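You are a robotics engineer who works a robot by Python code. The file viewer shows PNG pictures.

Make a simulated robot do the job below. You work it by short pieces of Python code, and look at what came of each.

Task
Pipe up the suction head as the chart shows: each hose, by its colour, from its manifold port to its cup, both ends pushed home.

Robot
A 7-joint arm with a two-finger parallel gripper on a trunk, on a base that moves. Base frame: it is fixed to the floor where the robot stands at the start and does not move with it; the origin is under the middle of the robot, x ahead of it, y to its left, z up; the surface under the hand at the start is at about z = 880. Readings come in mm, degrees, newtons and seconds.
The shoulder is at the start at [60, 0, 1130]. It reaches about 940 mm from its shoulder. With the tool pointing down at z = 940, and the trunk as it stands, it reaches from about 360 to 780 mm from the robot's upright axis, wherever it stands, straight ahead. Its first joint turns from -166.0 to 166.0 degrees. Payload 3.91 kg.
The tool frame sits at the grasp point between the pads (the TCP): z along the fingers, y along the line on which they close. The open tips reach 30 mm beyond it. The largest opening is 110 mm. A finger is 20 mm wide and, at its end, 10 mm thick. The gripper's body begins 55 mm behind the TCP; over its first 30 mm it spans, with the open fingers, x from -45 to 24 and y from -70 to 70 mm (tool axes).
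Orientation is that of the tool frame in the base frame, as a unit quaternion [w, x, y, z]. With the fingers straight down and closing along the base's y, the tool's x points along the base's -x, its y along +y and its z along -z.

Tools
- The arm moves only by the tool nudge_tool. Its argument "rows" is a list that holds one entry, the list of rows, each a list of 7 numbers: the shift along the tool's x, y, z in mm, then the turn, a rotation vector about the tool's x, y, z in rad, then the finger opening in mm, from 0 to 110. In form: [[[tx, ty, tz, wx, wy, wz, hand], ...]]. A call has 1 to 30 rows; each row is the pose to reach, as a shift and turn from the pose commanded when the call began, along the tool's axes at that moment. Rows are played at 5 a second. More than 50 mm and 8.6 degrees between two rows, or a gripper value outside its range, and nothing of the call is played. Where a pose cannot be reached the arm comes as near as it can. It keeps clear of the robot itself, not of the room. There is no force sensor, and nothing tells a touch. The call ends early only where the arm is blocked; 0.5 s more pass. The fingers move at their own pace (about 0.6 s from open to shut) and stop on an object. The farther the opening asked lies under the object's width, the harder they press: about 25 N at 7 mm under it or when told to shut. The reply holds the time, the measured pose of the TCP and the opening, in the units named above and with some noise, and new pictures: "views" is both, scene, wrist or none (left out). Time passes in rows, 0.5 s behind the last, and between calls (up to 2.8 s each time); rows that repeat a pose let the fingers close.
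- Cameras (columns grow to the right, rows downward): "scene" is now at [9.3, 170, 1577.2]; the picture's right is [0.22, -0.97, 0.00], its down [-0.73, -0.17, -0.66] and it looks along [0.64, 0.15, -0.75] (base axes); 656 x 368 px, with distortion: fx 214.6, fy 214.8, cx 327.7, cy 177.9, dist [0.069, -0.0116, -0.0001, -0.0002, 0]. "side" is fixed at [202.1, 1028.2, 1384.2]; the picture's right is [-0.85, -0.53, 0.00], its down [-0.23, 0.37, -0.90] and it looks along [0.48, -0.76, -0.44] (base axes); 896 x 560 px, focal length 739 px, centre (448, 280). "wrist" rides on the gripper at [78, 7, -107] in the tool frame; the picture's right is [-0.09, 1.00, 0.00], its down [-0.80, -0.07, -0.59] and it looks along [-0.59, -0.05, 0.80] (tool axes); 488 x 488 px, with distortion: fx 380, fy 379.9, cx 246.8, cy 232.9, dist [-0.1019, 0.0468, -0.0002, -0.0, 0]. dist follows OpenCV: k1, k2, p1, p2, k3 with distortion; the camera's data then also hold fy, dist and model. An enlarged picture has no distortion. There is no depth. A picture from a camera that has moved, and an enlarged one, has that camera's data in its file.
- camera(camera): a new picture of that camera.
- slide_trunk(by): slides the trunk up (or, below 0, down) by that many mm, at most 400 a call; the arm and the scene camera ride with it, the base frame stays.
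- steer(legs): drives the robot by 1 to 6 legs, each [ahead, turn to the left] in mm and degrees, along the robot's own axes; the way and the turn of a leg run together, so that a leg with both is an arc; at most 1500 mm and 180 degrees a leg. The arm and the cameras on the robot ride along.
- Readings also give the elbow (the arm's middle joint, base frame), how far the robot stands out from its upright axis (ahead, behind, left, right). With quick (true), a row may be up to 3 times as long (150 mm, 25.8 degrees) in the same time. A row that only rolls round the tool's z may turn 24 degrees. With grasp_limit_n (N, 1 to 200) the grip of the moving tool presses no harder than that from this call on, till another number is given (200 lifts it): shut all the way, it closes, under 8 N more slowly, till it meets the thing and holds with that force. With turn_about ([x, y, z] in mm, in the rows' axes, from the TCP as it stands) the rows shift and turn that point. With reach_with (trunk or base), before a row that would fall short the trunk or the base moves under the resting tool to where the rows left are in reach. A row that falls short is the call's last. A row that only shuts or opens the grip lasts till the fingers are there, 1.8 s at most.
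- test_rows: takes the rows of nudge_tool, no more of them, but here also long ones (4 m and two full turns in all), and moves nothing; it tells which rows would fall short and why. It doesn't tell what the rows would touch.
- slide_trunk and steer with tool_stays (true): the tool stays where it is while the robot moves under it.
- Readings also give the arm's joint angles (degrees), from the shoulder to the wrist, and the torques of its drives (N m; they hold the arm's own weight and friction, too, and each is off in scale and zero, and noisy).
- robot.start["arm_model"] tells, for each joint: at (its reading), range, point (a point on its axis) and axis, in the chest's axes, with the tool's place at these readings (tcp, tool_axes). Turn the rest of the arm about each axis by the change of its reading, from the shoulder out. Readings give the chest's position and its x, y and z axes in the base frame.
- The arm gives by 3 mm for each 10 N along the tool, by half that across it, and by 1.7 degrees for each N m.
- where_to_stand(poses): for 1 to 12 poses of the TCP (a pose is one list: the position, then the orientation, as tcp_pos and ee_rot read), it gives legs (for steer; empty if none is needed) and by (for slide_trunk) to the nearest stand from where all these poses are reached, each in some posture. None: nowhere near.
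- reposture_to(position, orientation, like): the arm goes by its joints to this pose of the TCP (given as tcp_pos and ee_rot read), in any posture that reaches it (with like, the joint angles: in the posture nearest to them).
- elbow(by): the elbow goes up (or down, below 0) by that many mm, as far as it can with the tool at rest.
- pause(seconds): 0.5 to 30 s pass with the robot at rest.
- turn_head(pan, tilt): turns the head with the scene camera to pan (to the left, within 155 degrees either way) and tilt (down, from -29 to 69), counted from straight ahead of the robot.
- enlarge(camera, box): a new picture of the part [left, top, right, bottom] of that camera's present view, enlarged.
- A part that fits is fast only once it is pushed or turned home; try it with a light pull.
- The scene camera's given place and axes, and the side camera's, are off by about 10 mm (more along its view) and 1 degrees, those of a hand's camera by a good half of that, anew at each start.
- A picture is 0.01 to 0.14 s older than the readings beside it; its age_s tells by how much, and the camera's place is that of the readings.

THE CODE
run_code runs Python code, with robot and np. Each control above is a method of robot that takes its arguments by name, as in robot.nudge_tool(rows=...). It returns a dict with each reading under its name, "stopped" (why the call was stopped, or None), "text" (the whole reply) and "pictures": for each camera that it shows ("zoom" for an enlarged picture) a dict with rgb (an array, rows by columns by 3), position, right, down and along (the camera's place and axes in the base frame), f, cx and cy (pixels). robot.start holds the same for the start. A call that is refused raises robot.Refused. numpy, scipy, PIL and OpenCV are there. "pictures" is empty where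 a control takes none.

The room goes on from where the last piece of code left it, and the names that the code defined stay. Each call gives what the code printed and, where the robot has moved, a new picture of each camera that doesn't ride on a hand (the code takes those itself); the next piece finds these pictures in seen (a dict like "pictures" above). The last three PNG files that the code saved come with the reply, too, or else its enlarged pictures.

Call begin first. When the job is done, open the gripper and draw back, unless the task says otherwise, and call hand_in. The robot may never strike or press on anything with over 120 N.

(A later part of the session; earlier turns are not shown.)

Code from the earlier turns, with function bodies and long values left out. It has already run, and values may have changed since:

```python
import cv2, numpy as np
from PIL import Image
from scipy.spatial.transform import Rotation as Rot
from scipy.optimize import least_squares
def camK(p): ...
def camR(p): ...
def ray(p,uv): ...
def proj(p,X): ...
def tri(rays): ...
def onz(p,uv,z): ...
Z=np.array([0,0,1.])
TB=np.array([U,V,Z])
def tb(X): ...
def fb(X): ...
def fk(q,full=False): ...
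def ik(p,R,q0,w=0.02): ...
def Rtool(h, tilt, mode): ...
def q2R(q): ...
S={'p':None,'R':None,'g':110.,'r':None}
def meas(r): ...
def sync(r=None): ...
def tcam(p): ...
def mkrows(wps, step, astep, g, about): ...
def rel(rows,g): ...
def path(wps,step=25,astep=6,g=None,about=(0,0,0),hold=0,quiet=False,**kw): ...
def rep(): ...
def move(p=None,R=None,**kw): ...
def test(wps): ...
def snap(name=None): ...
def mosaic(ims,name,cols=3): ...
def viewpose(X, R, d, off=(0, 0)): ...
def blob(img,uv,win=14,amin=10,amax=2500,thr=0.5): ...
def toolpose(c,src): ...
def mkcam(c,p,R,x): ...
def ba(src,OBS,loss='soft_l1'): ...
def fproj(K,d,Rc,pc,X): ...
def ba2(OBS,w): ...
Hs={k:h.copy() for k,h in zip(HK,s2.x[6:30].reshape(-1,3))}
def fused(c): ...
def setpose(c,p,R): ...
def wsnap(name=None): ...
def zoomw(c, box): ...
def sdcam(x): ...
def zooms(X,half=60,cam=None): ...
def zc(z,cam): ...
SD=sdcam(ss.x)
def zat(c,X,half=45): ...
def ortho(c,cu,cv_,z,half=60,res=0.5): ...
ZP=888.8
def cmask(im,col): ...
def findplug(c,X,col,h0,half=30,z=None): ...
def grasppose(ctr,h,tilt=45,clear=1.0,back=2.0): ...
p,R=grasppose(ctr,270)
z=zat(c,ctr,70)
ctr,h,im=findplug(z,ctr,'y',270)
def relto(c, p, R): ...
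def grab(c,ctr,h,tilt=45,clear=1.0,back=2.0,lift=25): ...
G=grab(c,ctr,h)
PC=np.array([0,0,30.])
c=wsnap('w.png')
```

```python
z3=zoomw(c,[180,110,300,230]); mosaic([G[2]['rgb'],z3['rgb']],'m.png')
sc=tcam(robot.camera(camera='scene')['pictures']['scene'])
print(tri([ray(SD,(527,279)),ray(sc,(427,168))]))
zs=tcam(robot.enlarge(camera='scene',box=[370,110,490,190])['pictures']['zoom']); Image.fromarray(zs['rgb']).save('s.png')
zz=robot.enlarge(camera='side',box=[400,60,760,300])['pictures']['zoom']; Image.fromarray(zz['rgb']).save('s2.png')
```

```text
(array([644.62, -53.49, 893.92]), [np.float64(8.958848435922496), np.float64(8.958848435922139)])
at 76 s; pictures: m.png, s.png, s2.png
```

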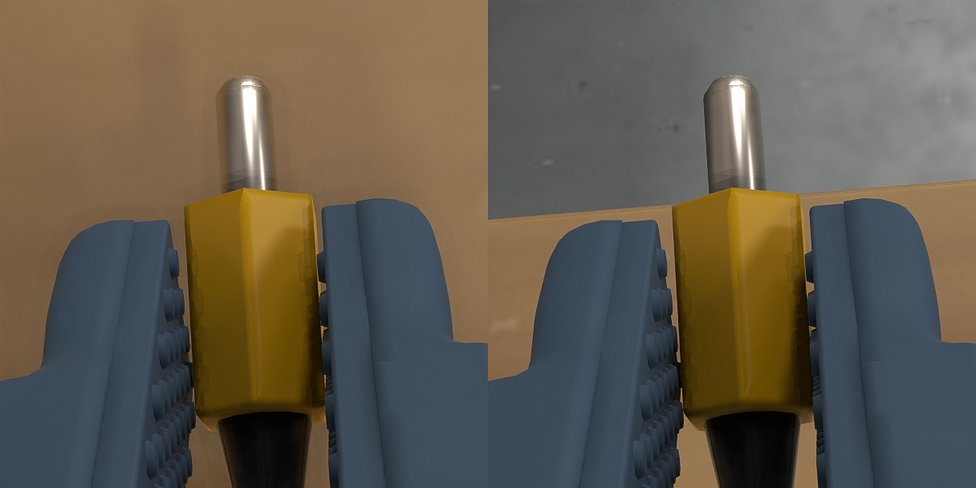

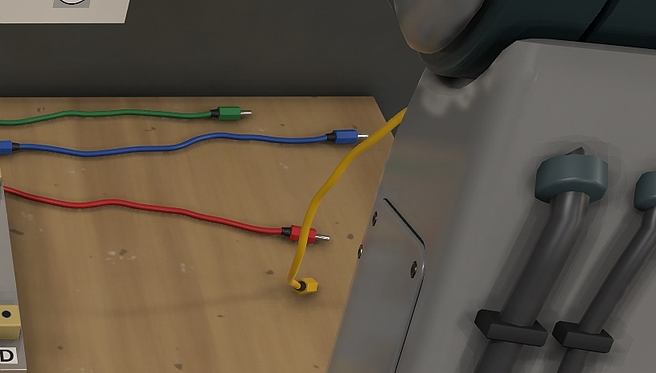

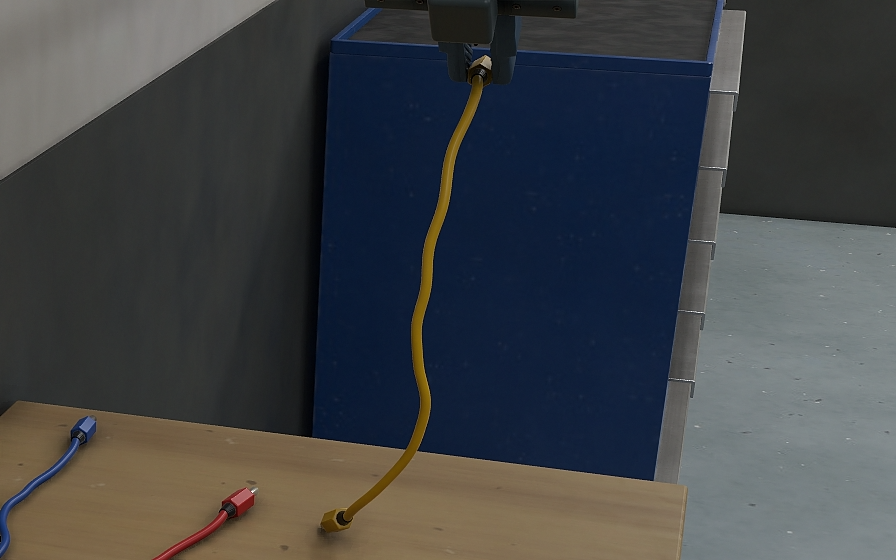

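```python
def sview(box): return robot.enlarge(camera='side',box=box)['pictures']['zoom']['rgb']
ims=[]
robot.pause(seconds=1); ims.append(sview([380,0,860,300]))
move(S['p']+[0,0,40],hold=3); ims.append(sview([380,0,860,300]))
Fp=S['p']+30*S['R'][:,2]
for R,dz in [(Rtool(270,0,'g'),0),(Rtool(45,25,'i'),-30),(Rtool(0,45,'i'),-60)]:
    move(Fp+[20,30,dz]-30*R[:,2],R,about=PC,hold=3,astep=5); ims.append(sview([380,0,860,300]))
mosaic(ims,'m.png',2)
```

```text
tcp [ 559.65  -41.76 1238.2 ] err [-0.35 -1.76 -1.8 ] rerr [-0.14  0.06  0.14] w 13.6 q [7.0, 18.2, -7.6, 94.1, -47.2, 63.5, -84.3]
tcp [ 578.04  -32.77 1246.8 ] err [-2.05 -1.5  -2.05] rerr [ 0.16 -0.02  0.24] w 13.6 q [27.6, 27.1, 1.9, 69.0, -0.9, 84.0, -116.4]
tcp [ 570.94  -42.63 1215.4 ] err [-0.18 -2.39 -0.64] rerr [ 0.13 -0.07  0.13] w 13.1 q [36.4, 24.0, -0.2, 82.2, 26.3, 72.0, -89.9]
tcp [ 559.09  -33.94 1179.2 ] err [ 0.22 -2.66 -0.86] rerr [ 0.13  0.27 -0.03] w 13.2 q [38.1, 11.2, 1.5, 114.1, 58.7, 29.6, -83.2]
at 87 s; pictures: scene, side, m.png
```

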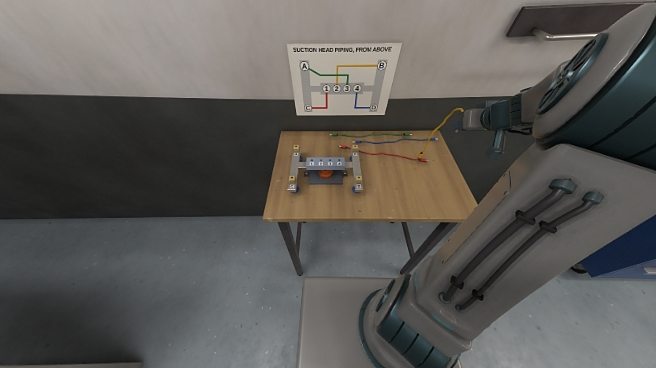

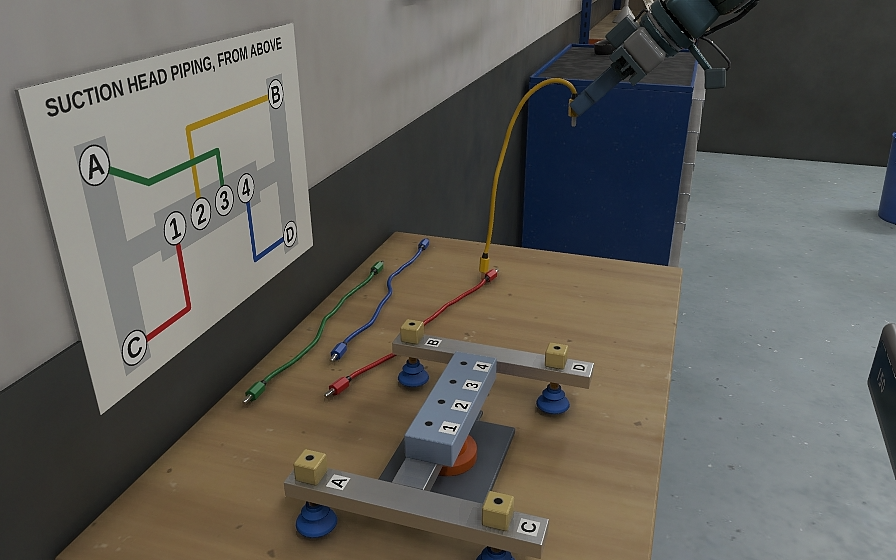

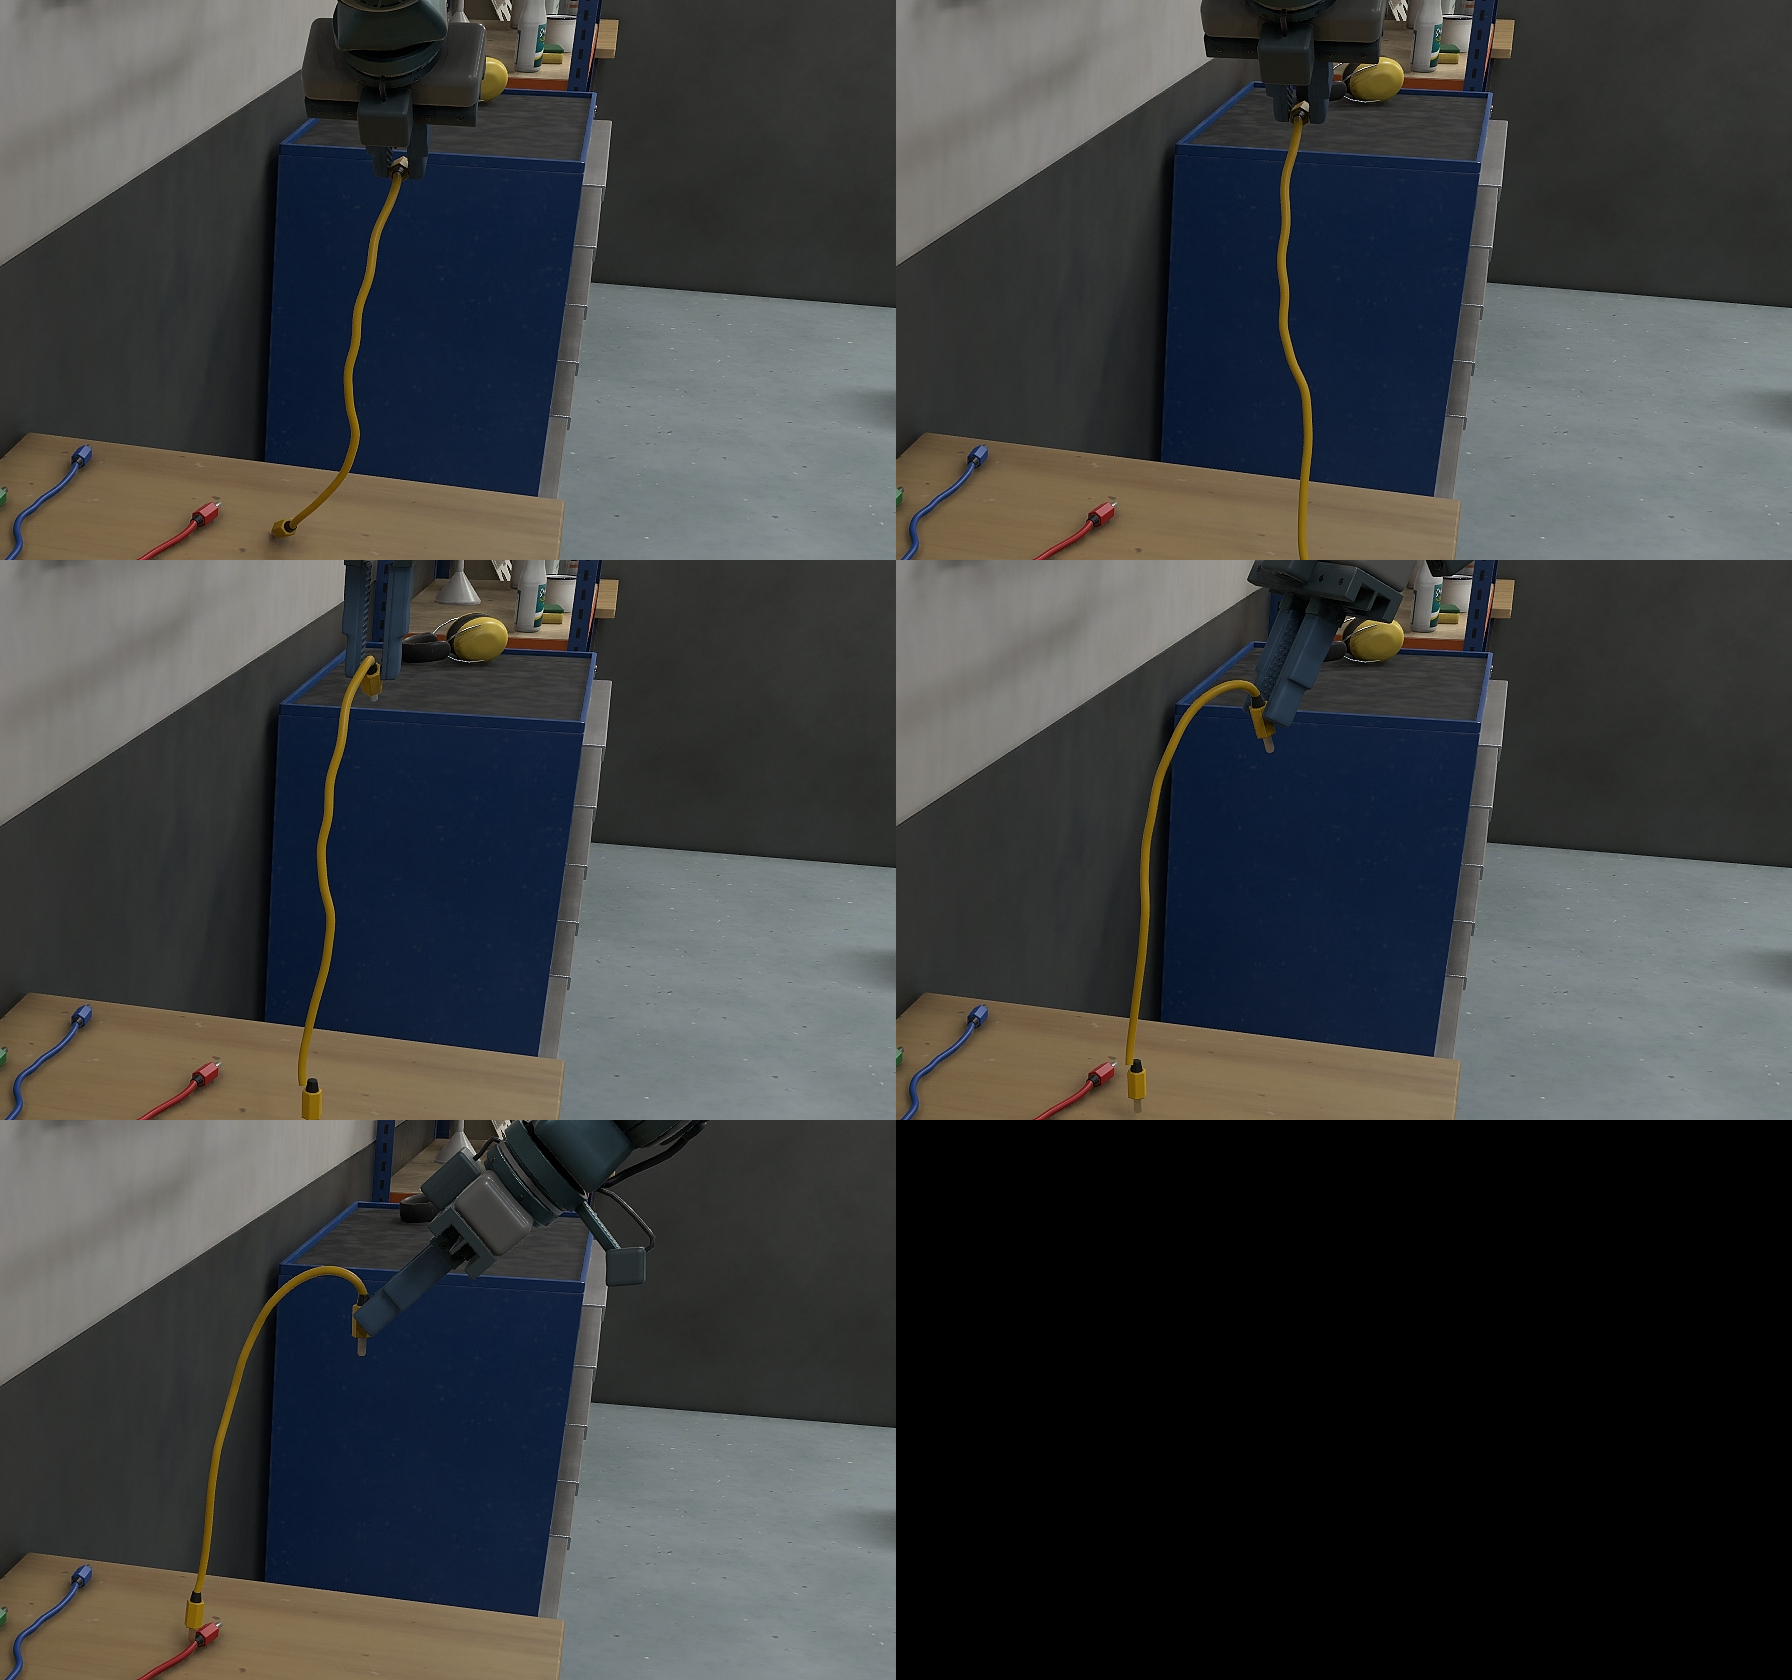

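```python
print(tri([ray(SD,(484,264)),ray(tcam(seen['scene']),(421,155))]))
c=wsnap(); z=zoomw(c,[180,110,300,230]); zz=zooms(S['p']+30*S['R'][:,2]-[0,0,10],47)
mosaic([c['rgb'],z['rgb'],G[2]['rgb']],'m.png'); Image.fromarray(zz['rgb']).save('s.png')
```

```text
(array([708.21, -41.53, 912.5 ]), [np.float64(5.98406848481035), np.float64(5.984068484810315)])
at 87 s; pictures: m.png, s.png
```

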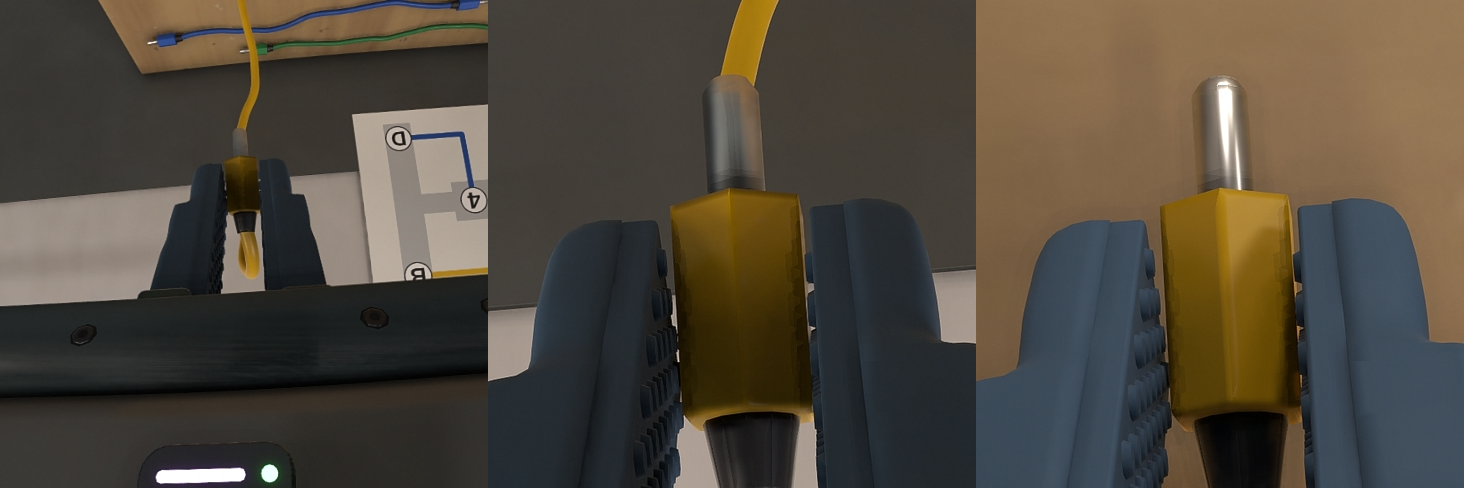

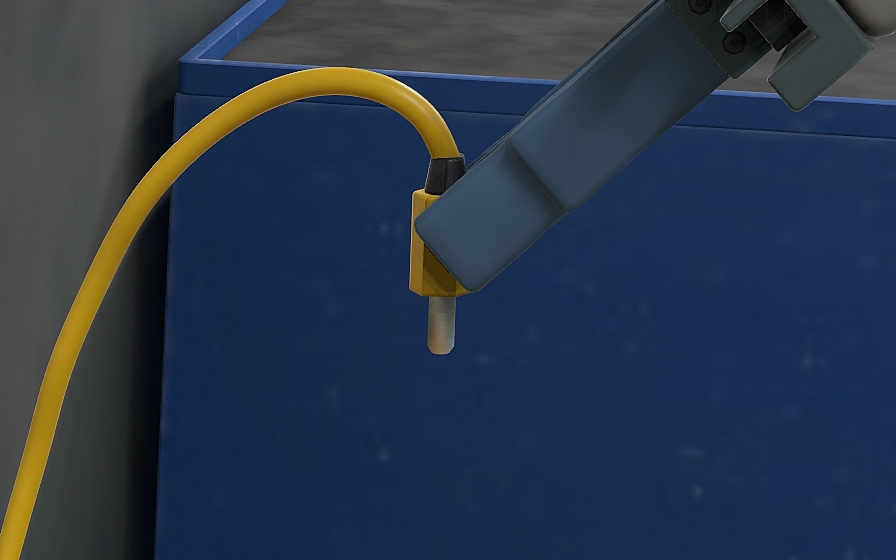

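```python
# nominal pin tip and axis in the tool frame
def nomtip(tilt=45,clear=1.0,back=2.0):
    p,R=grasppose(np.array([0,0,ZP]),0,tilt,clear,back); return R.T@(np.array([25.,0,ZP])-p), R.T@np.array([1.,0,0])
TIP,AX=nomtip(); print(TIP,AX)
def tipto(X,R,**kw): return move(np.array(X,float)-R@TIP,R,about=TIP,**kw)
def tippath(L,**kw): return path([(np.array(X,float)-R@TIP,R) for X,R in L],about=TIP,**kw)
print(S['p']+S['R']@TIP)
ims=[]
tippath([([580,-31,1160],Rtool(0,45,'i')),([510,50,1160],Rtool(-30,45,'i'))],step=15,astep=4,hold=6); ims.append(sview([330,40,860,420]))
tippath([([520,65,1125],Rtool(-30,45,'i')),([570,140,1085],Rtool(-30,45,'i'))],step=12,hold=3); ims.append(sview([330,40,860,420]))
mosaic(ims,'m.png',2)
```

```text
[15.2   0.   47.42] [0.71 0.   0.71]
[ 581.66  -31.28 1135.78]
tcp [ 490.68   61.81 1201.7 ] err [ 0.41  0.41 -2.58] rerr [-0.06 -0.02  0.3 ] w 13.2 q [52.5, -9.5, 32.7, 132.0, -13.9, 11.9, 23.7]
tcp [ 549.5   150.75 1127.9 ] err [-0.77 -0.64 -1.38] rerr [ 0.35 -0.07  0.21] w 13.2 q [111.9, -18.7, 104.1, 131.2, -27.9, 3.6, 56.5]
at 93 s; pictures: scene, side, m.png
```

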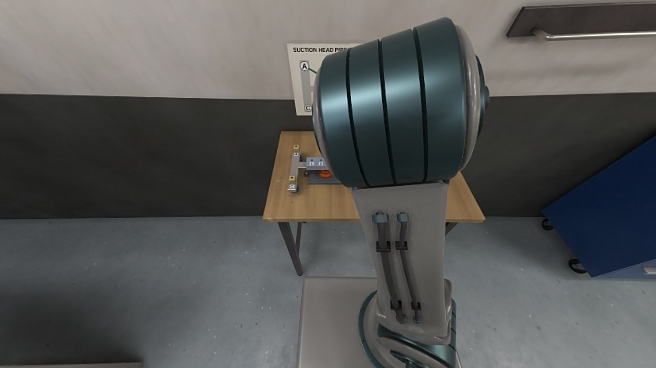

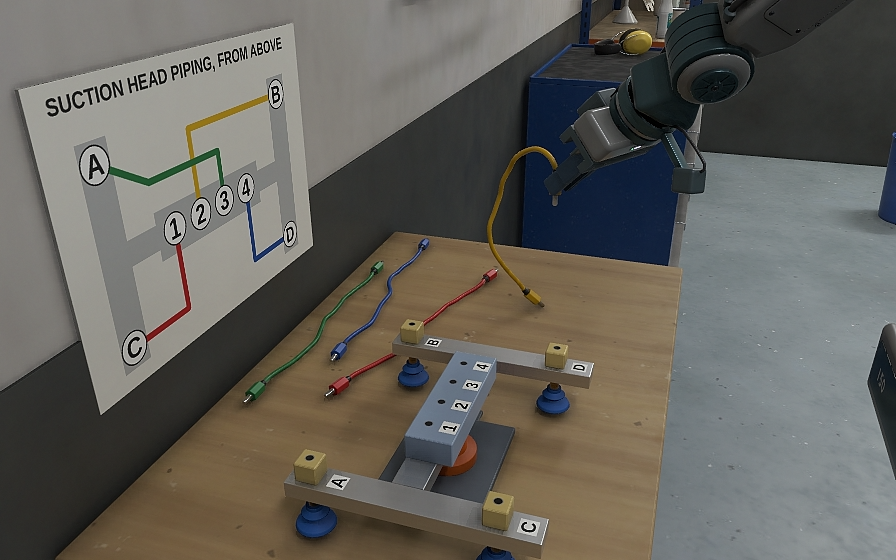

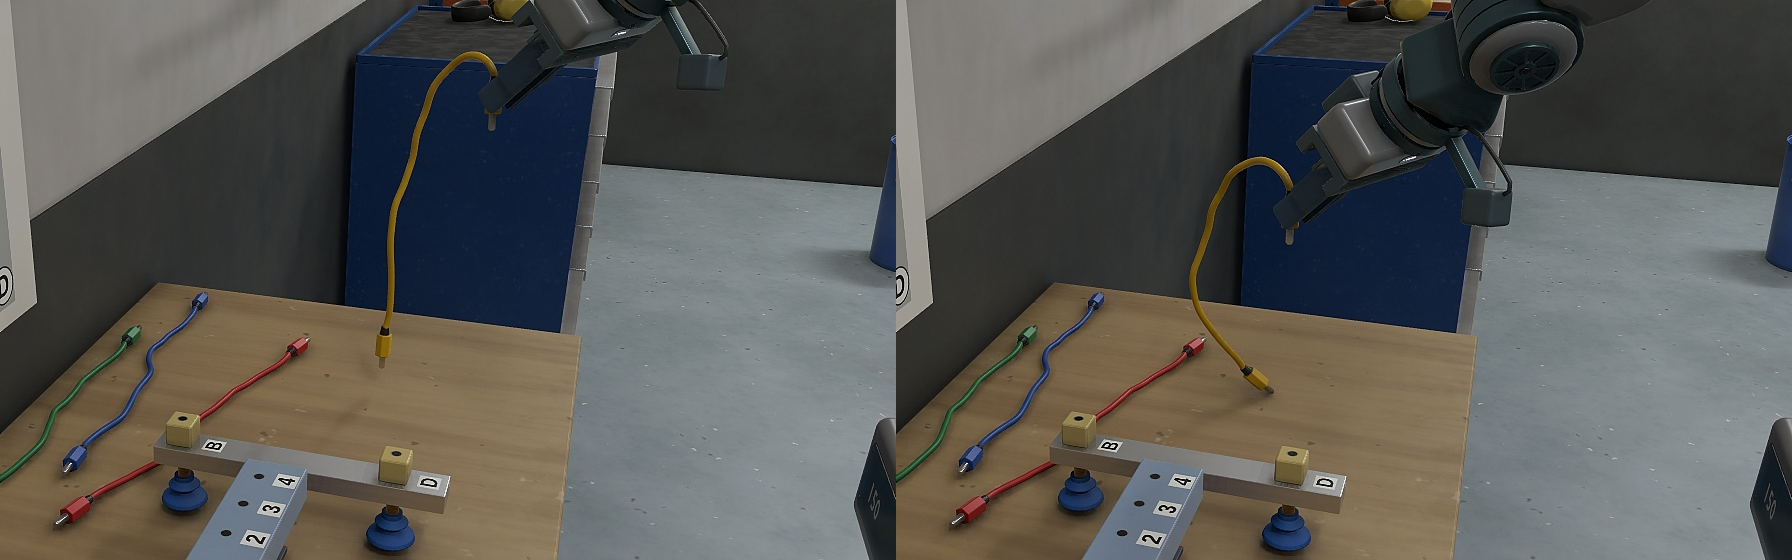

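```python
Ri=Rtool(0,45,'i')
L=[([650,210,1030],Rtool(-20,45,'i')),(Hs['B']+[0,0,25],Ri)]
test([(np.array(X)-R@TIP,R) for X,R in L])
tippath(L,step=12,astep=4,hold=3)
c=wsnap('w.png')
```

```text
every row is in reach
tcp [ 681.81  257.12 1031.8 ] err [-1.23 -0.94  0.28] rerr [ 0.27 -0.37  0.05] w 13.2 q [145.3, -35.9, 142.6, 114.4, -50.4, -17.2, 66.1]
at 98 s; pictures: scene, side, w.png
```

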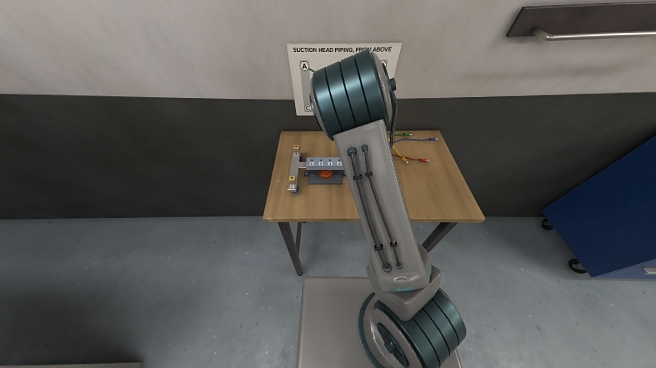

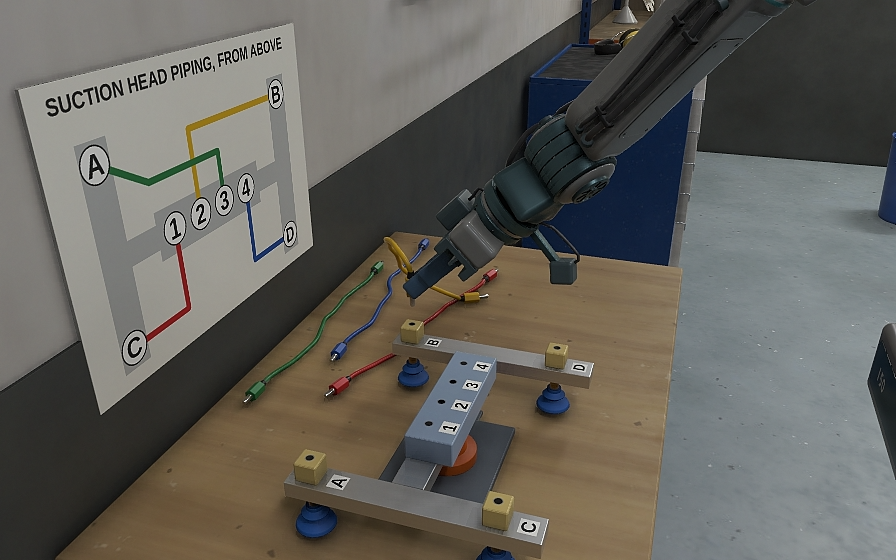

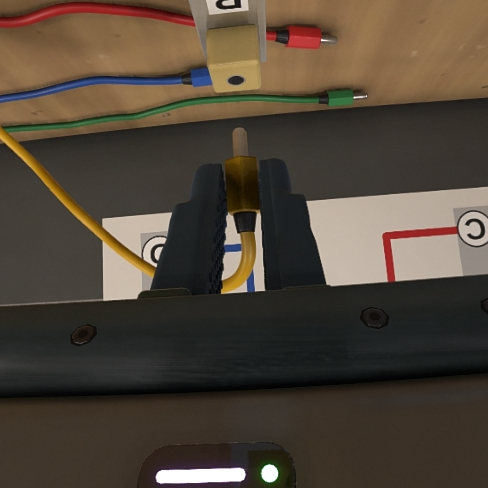

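```python
def circ(C,a,r,n=24):
    e1=np.cross(a,[0,1,0.]);e1/=np.linalg.norm(e1);e2=np.cross(a,e1);t=np.linspace(0,2*np.pi,n,endpoint=False)
    return C+r*(np.outer(np.cos(t),e1)+np.outer(np.sin(t),e2))
def draw(z,tip,a,hole,sc=2,crop=None):
    im=np.clip((z['rgb']/255.)**0.75*255,0,255).astype(np.uint8); im=cv2.resize(im,None,fx=sc,fy=sc,interpolation=cv2.INTER_CUBIC)
    def P(X): return (proj(z,X)+0.5)*sc-0.5
    def poly(X,col,hull=False):
        uv=P(X).astype(np.float32)
        if hull: uv=cv2.convexHull(uv)[:,0]
        cv2.polylines(im,[np.round(uv*16).astype(np.int32)],True,col,1,cv2.LINE_AA,4)
    if tip is not None:
        poly(np.vstack([circ(tip,a,1.8),circ(tip-2*a,a,3),circ(tip-14*a,a,3)]),(255,0,0),True)
        poly(np.vstack([circ(tip-36*a,a,4.6),circ(tip-44*a,a,3.3)]),(0,255,255),True)
    if hole is not None: poly(circ(hole,Z,3.5),(0,255,0))
    if crop is not None:
        uv=P(crop[0])[0].astype(int); w,h=crop[1]; x0=int(np.clip(uv[0]-w//2,0,im.shape[1]-w)); y0=int(np.clip(uv[1]-h//2,0,im.shape[0]-h)); im=im[y0:y0+h,x0:x0+w]
    return im
def shiftcam(c,d):
    q=dict(c); q['position']=c['position']+d; q['tp']=c['tp']+d; return q
def look(k,lock=True):
    c=wsnap(); z=zoomw(c,[160,75,320,235]); H=Hs[k]
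    if lock:
        b=blob(z['rgb'],proj(z,H)[0],win=40,amin=100,amax=6000)
        if b is not None:
            o,v=ray(z,b[:2]); d=(H-o)-v*((H-o)@v); c=shiftcam(c,d); z=shiftcam(z,d); print('hole lock shift',d)
        else: print('no hole lock')
    zz=zooms(c['tp']+c['tR']@TIP+[0,0,15],47)
    return c,z,zz
def show(k,Lk,name='m.png'):
    c,z,zz=Lk; tip=c['tp']+c['tR']@TIP; a=c['tR']@AX; print('tip-hole',tip-Hs[k],'axis',a)
    mosaic([draw(z,tip,a,Hs[k],2,(tip-15*a,(600,900))),draw(zz,tip,a,Hs[k],2,(tip-15*a,(600,900)))],name)
tipto(Hs['B']+[0,0,8],Ri,step=6,hold=3)
Lk=look('B'); show('B',Lk)
```

```text
tcp [ 682.17  257.34 1013.9 ] err [-0.87 -0.71 -0.62] rerr [ 0.33 -0.27 -0.05] w 13.2 q [140.7, -40.7, 136.1, 114.7, -50.8, -22.1, 70.4]
hole lock shift [-0.15  0.38 -0.34]
tip-hole [-0.51 -0.3   7.28] axis [ 0.  0. -1.]
at 99 s; pictures: scene, side, m.png
```

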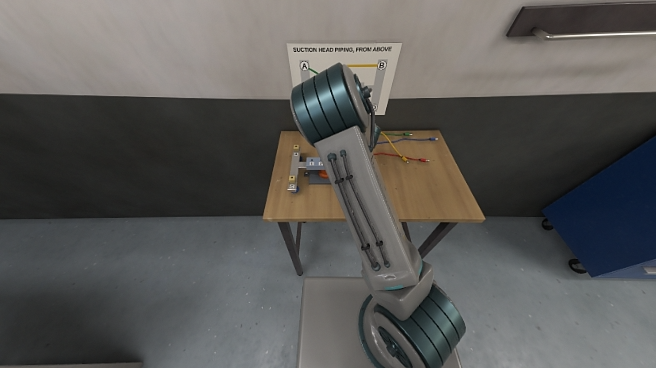

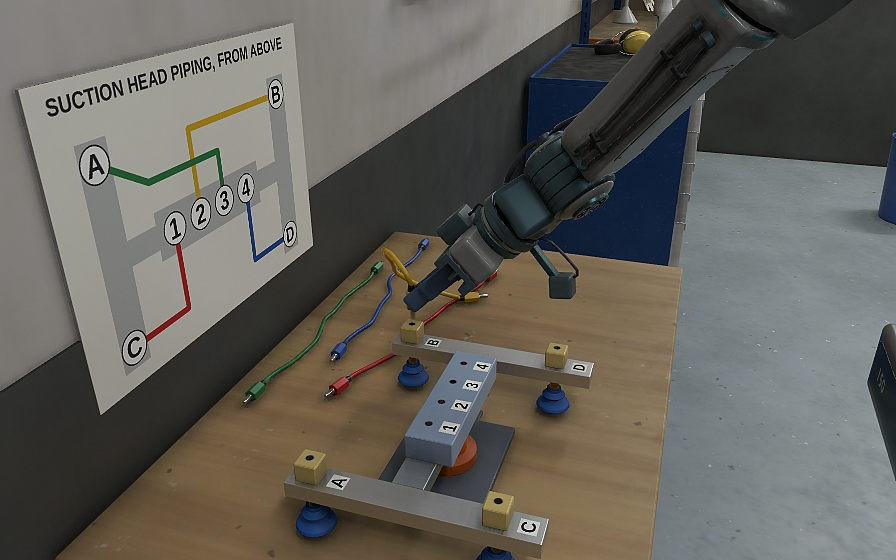

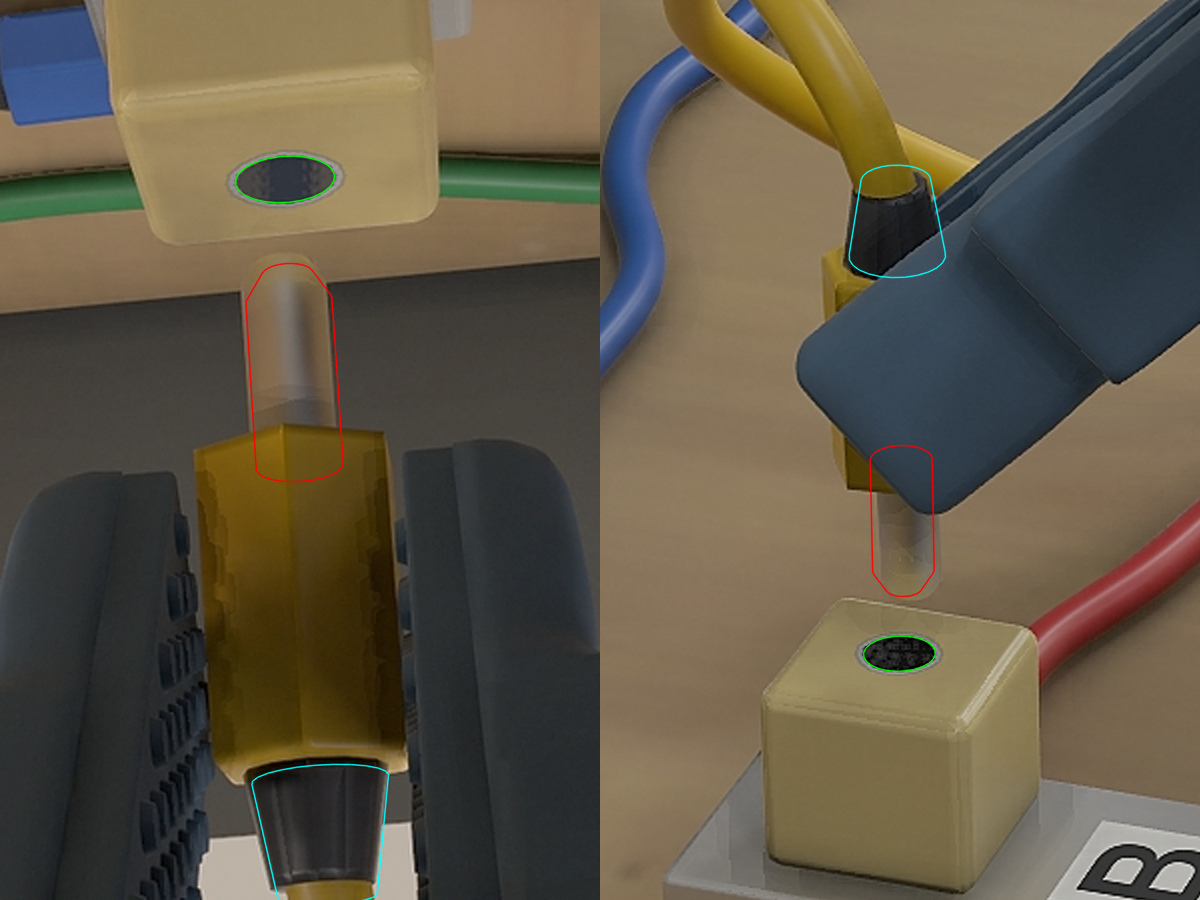

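```python
def upd(Lk,wt=(0,0),st=0,wb=0,sb=0,sc=2):
    # pixel offsets (seen minus model, in the 2x overlay): wrist tip (dx,dy), side tip dx, wrist boot dx, side boot dx
    global TIP,AX
    c,z,zz=Lk; tip=c['tp']+c['tR']@TIP; a=c['tR']@AX
    def solve(X,w,s):
        t0=np.r_[proj(z,X)[0]+np.array(w)/sc,proj(zz,X)[0][0]+s/sc]
        return least_squares(lambda Y:np.r_[proj(z,Y)[0],proj(zz,Y)[0][0]]-t0,X,diff_step=1e-6).x
    t1=solve(tip-3*a,wt,st); b1=solve(tip-42*a,(wb,wt[1]),sb); a1=(t1-b1)/np.linalg.norm(t1-b1)
    TIP=c['tR'].T@(t1+3*a1-c['tp']); AX=c['tR'].T@a1; print('TIP',TIP,'AX',AX,'world axis',a1*100)
def align(k,Lk,dz,off=(0,0),step=2):
    c=Lk[0]; a=c['tR']@AX; rv=np.cross(a,-Z); R=Rot.from_rotvec(rv).as_matrix()@c['tR']
    p,Rc=relto(c,Hs[k]+[off[0],off[1],dz]-R@TIP,R); move(p,Rc,about=TIP,step=step,astep=2,hold=2)
def down(d,step=1.5,hold=2):
    move(S['p']-[0,0,d],step=step,hold=hold); print('tq',S['r']['joint torques'])
upd(Lk,wt=(-4.5,-8),st=7.5,wb=-3,sb=-8)
align('B',Lk,2.5); Lk=look('B',False); show('B',Lk,'a.png')
down(7); Lk=look('B',False); show('B',Lk,'b.png')
```

```text
TIP [15.99 -0.24 47.08] AX [ 0.74 -0.    0.68] world axis [ -3.64   0.42 -99.93]
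tcp [ 682.79  256.89 1009.5 ] err [ 0.04 -1.89  0.28] rerr [ 0.25 -0.16  0.17] w 13.2 q [135.2, -45.5, 128.8, 115.8, -47.4, -27.7, 71.8]
tip-hole [ 1.12 -0.96  3.06] axis [-0. -0. -1.]
tcp [ 681.53  258.1  1002.8 ] err [-1.22 -0.67  0.58] rerr [ 0.23 -0.27  0.17] w 13.2 q [133.1, -48.7, 125.6, 115.9, -47.6, -30.6, 74.8]
tq [0.51, 17.67, -4.66, -4.25, 0.29, -0.11, 0.07]
tip-hole [-0.54  0.15 -3.12] axis [ 0. -0. -1.]
at 102 s; pictures: scene, side, a.png, b.png
```

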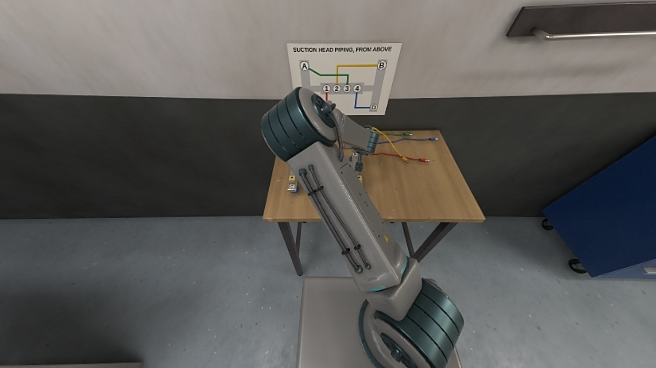

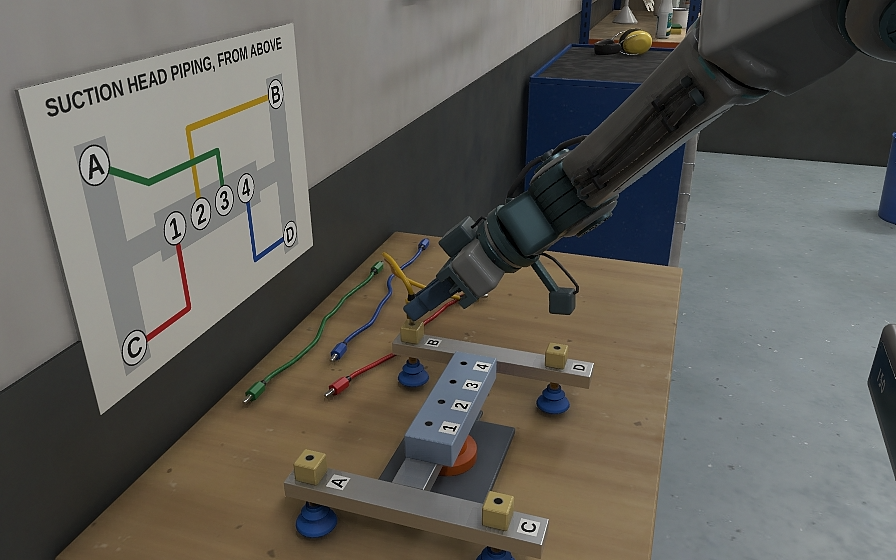

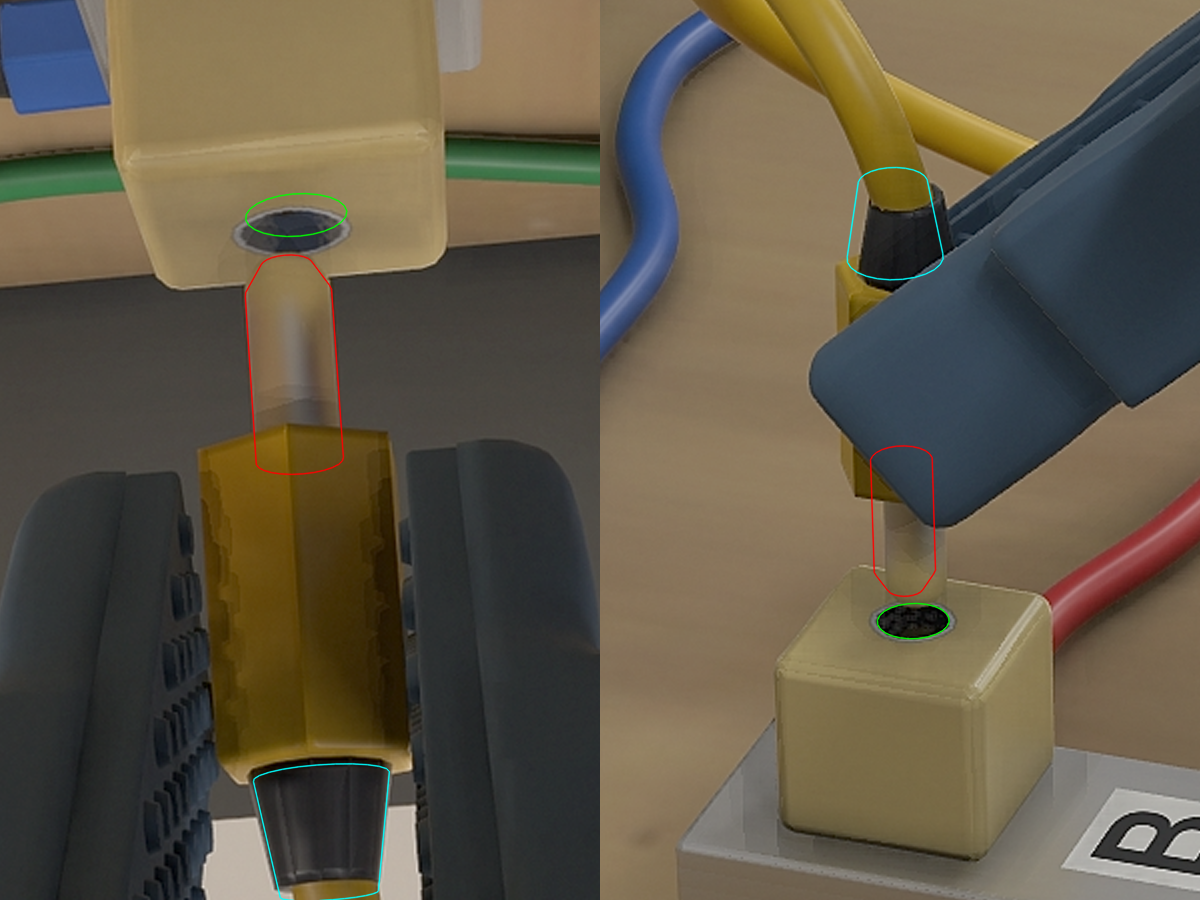

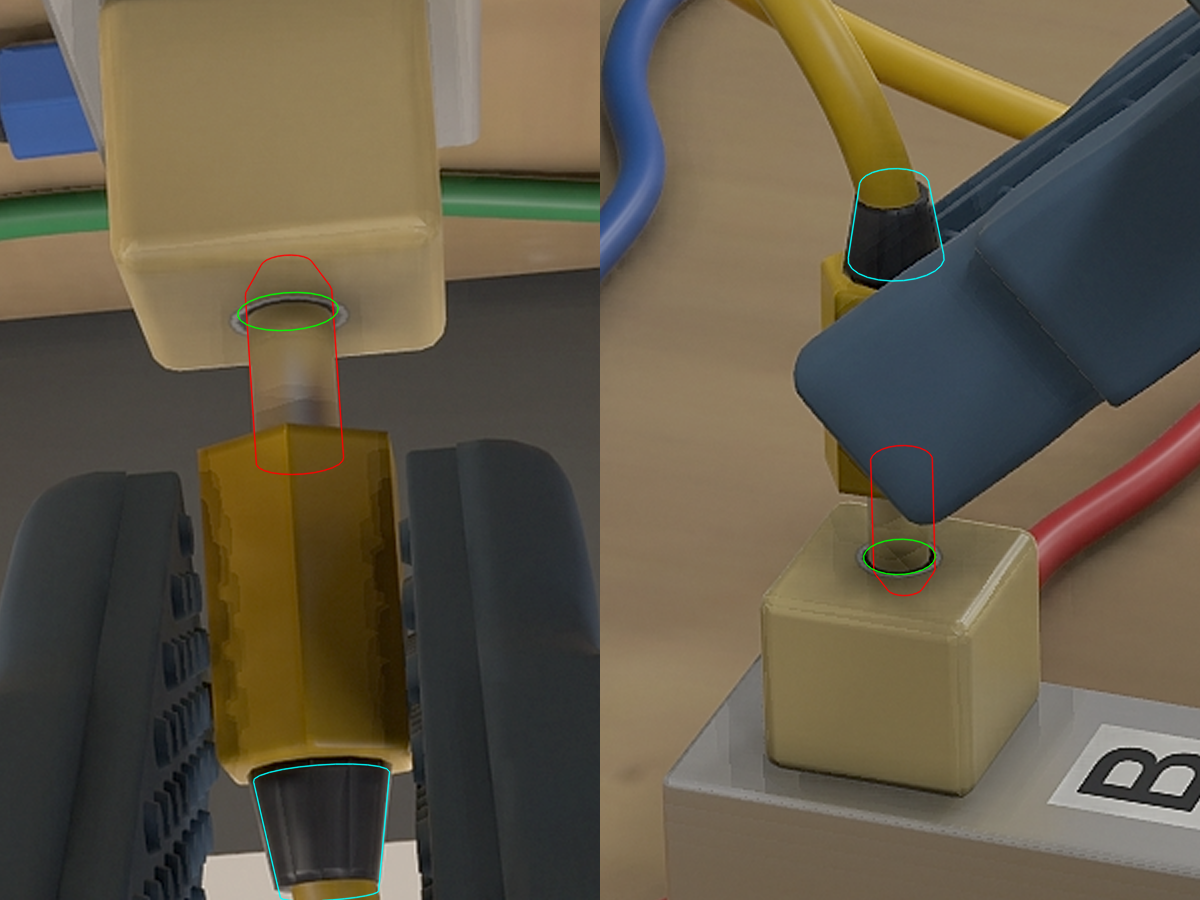

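```python
def jac_force(r,r0):
    q=np.array(r['joint angles']); p,R=fk(q); J=[]
    for i in range(7):
        dq=np.zeros(7);dq[i]=0.01; p2,R2=fk(q+dq); J.append(((p2+R2@TIP)-(p+R@TIP))/np.radians(0.01)/1000)
    J=np.array(J); dt=np.array(r['joint torques'])-np.array(r0['joint torques'])
    f=np.linalg.lstsq(J,dt,rcond=None)[0]; return TB@np.array(r['chest axes']).T@f
def crop2(Lk,k):
    c,z,zz=Lk; a=draw(z,None,None,None,1,None)[40:400,94:394]; b=draw(zz,None,None,None,1,(Hs[k]+[0,0,15],(300,360))); return np.vstack([a,b])
r0=S['r']; ims=[]
for d in (4,3,2.5,2):
    down(d); Lk=look('B',False); print('F',jac_force(S['r'],r0),'depth',(Lk[0]['tp']+Lk[0]['tR']@TIP-Hs['B'])); ims.append(crop2(Lk,'B'))
mosaic(ims,'m.png',4)
```

```text
tcp [681.55 256.87 999.4 ] err [-1.2  -1.91  1.18] rerr [ 0.23 -0.27  0.17] w 13.2 q [133.0, -49.4, 125.5, 115.9, -46.8, -31.1, 74.5]
tq [0.35, 17.67, -4.48, -3.3, 0.06, -0.01, 0.1]
F [-2.86  0.1   0.7 ] depth [ 0.36 -0.29 -7.48]
tcp [682.46 257.68 998.3 ] err [-0.29 -1.09  3.08] rerr [ 0.28 -0.64 -0.04] w 13.2 q [132.9, -49.8, 125.3, 116.0, -45.9, -31.6, 74.1]
tq [0.78, 15.51, -3.26, -2.05, -0.16, 0.25, 0.03]
F [-1.96 -0.48 -4.13] depth [ 1.26 -0.14 -7.8 ]
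tcp [681.52 257.18 997.  ] err [-1.23 -1.6   4.28] rerr [ 0.31 -0.9   0.11] w 13.2 q [132.8, -50.1, 125.2, 116.1, -45.4, -31.9, 73.9]
tq [0.73, 14.24, -2.65, -1.59, -0.4, 0.37, 0.05]
F [-1.1  -0.57 -6.88] depth [-0.14 -0.7  -8.75]
tcp [682.87 257.69 994.9 ] err [ 0.12 -1.09  4.18] rerr [ 0.3  -1.05  0.11] w 13.2 q [132.7, -50.4, 125.0, 116.2, -44.8, -32.3, 73.5]
tq [0.84, 12.4, -1.34, -0.9, -0.72, 0.57, 0.03]
F [  0.39  -0.63 -11.35] depth [ 1.02 -1.09 -9.78]
at 105 s; pictures: scene, side, m.png
```

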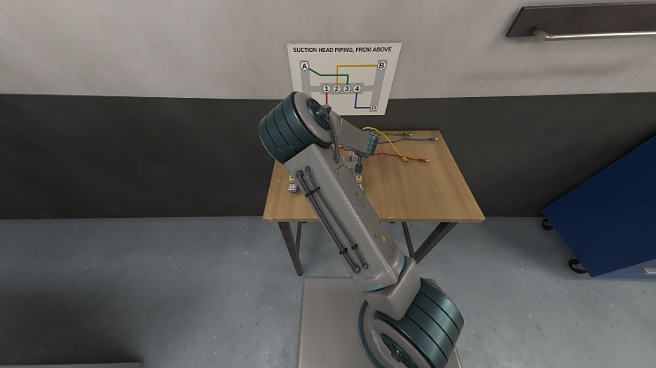

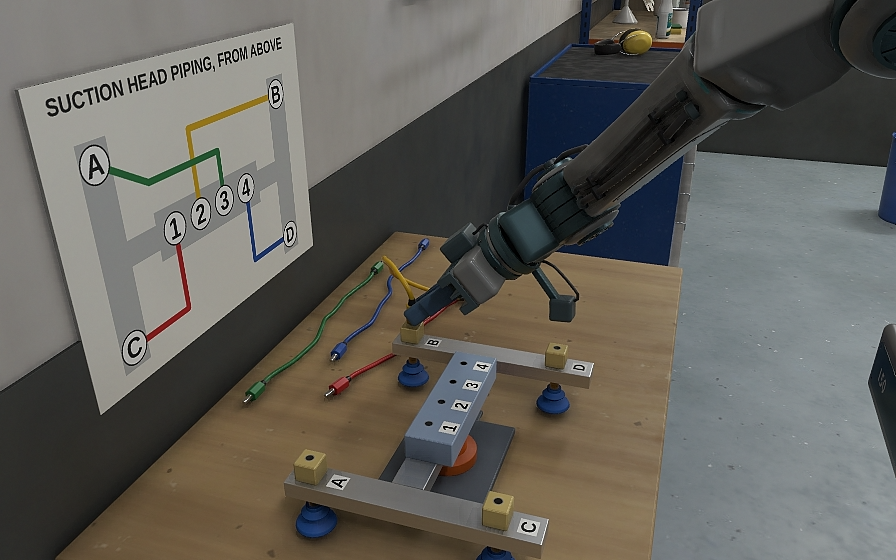

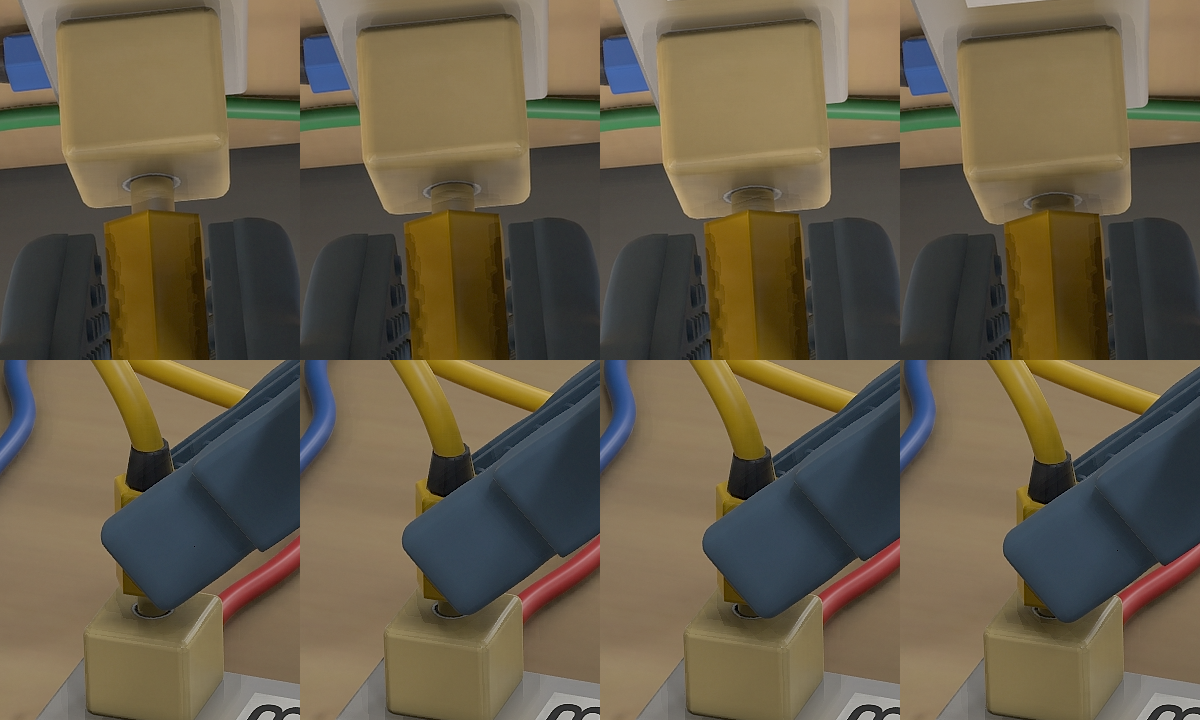

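```python
def pitch(deg):
    R=Rot.from_rotvec(np.radians(deg)*S['R'][:,1]*np.sign(1)).as_matrix()@S['R']; X=S['p']+S['R']@(TIP-10*AX); return X-R@(TIP-10*AX),R
ims=[]
for d in (2,2,2,2):
    p,R=pitch(0.3); move(p-[0,0,d],R,step=1.5,hold=2); Lk=look('B',False); print('F',jac_force(S['r'],r0),'depth',(Lk[0]['tp']+Lk[0]['tR']@TIP-Hs['B']),Lk[0]['tR']@AX*57.3); ims.append(crop2(Lk,'B'))
mosaic(ims,'m.png',4)
```

```text
tcp [682.07 256.44 992.5 ] err [-0.86 -2.34  3.65] rerr [ 0.36 -0.84  0.11] w 13.2 q [133.1, -50.6, 125.5, 115.9, -45.2, -32.1, 73.9]
F [-0.87 -0.63 -7.  ] depth [  0.31  -1.37 -13.56] [  0.23   0.07 -57.3 ]
tcp [682.43 256.67 992.5 ] err [-0.68 -2.11  5.53] rerr [ 0.13 -0.75 -0.13] w 13.2 q [133.2, -50.5, 125.8, 115.6, -45.9, -31.4, 74.4]
F [-0.65 -0.58 -8.45] depth [  0.58  -1.35 -13.25] [ -0.08  -0.14 -57.3 ]
tcp [682.31 256.59 992.4 ] err [-0.98 -2.19  7.31] rerr [ 0.13 -1.41 -0.23] w 13.2 q [133.1, -50.7, 125.6, 115.7, -45.3, -31.7, 74.1]
F [ -1.89  -0.79 -12.17] depth [  0.25  -1.59 -13.63] [  0.23  -0.14 -57.3 ]
tcp [681.81 257.53 991.1 ] err [-1.66 -1.25  7.89] rerr [ 0.34 -1.22 -0.3 ] w 13.2 q [133.4, -50.5, 126.0, 115.5, -45.9, -31.4, 74.6]
F [  0.21  -1.   -14.22] depth [  0.07  -0.57 -14.83] [ -0.2    0.05 -57.3 ]
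at 109 s; pictures: scene, side, m.png
```

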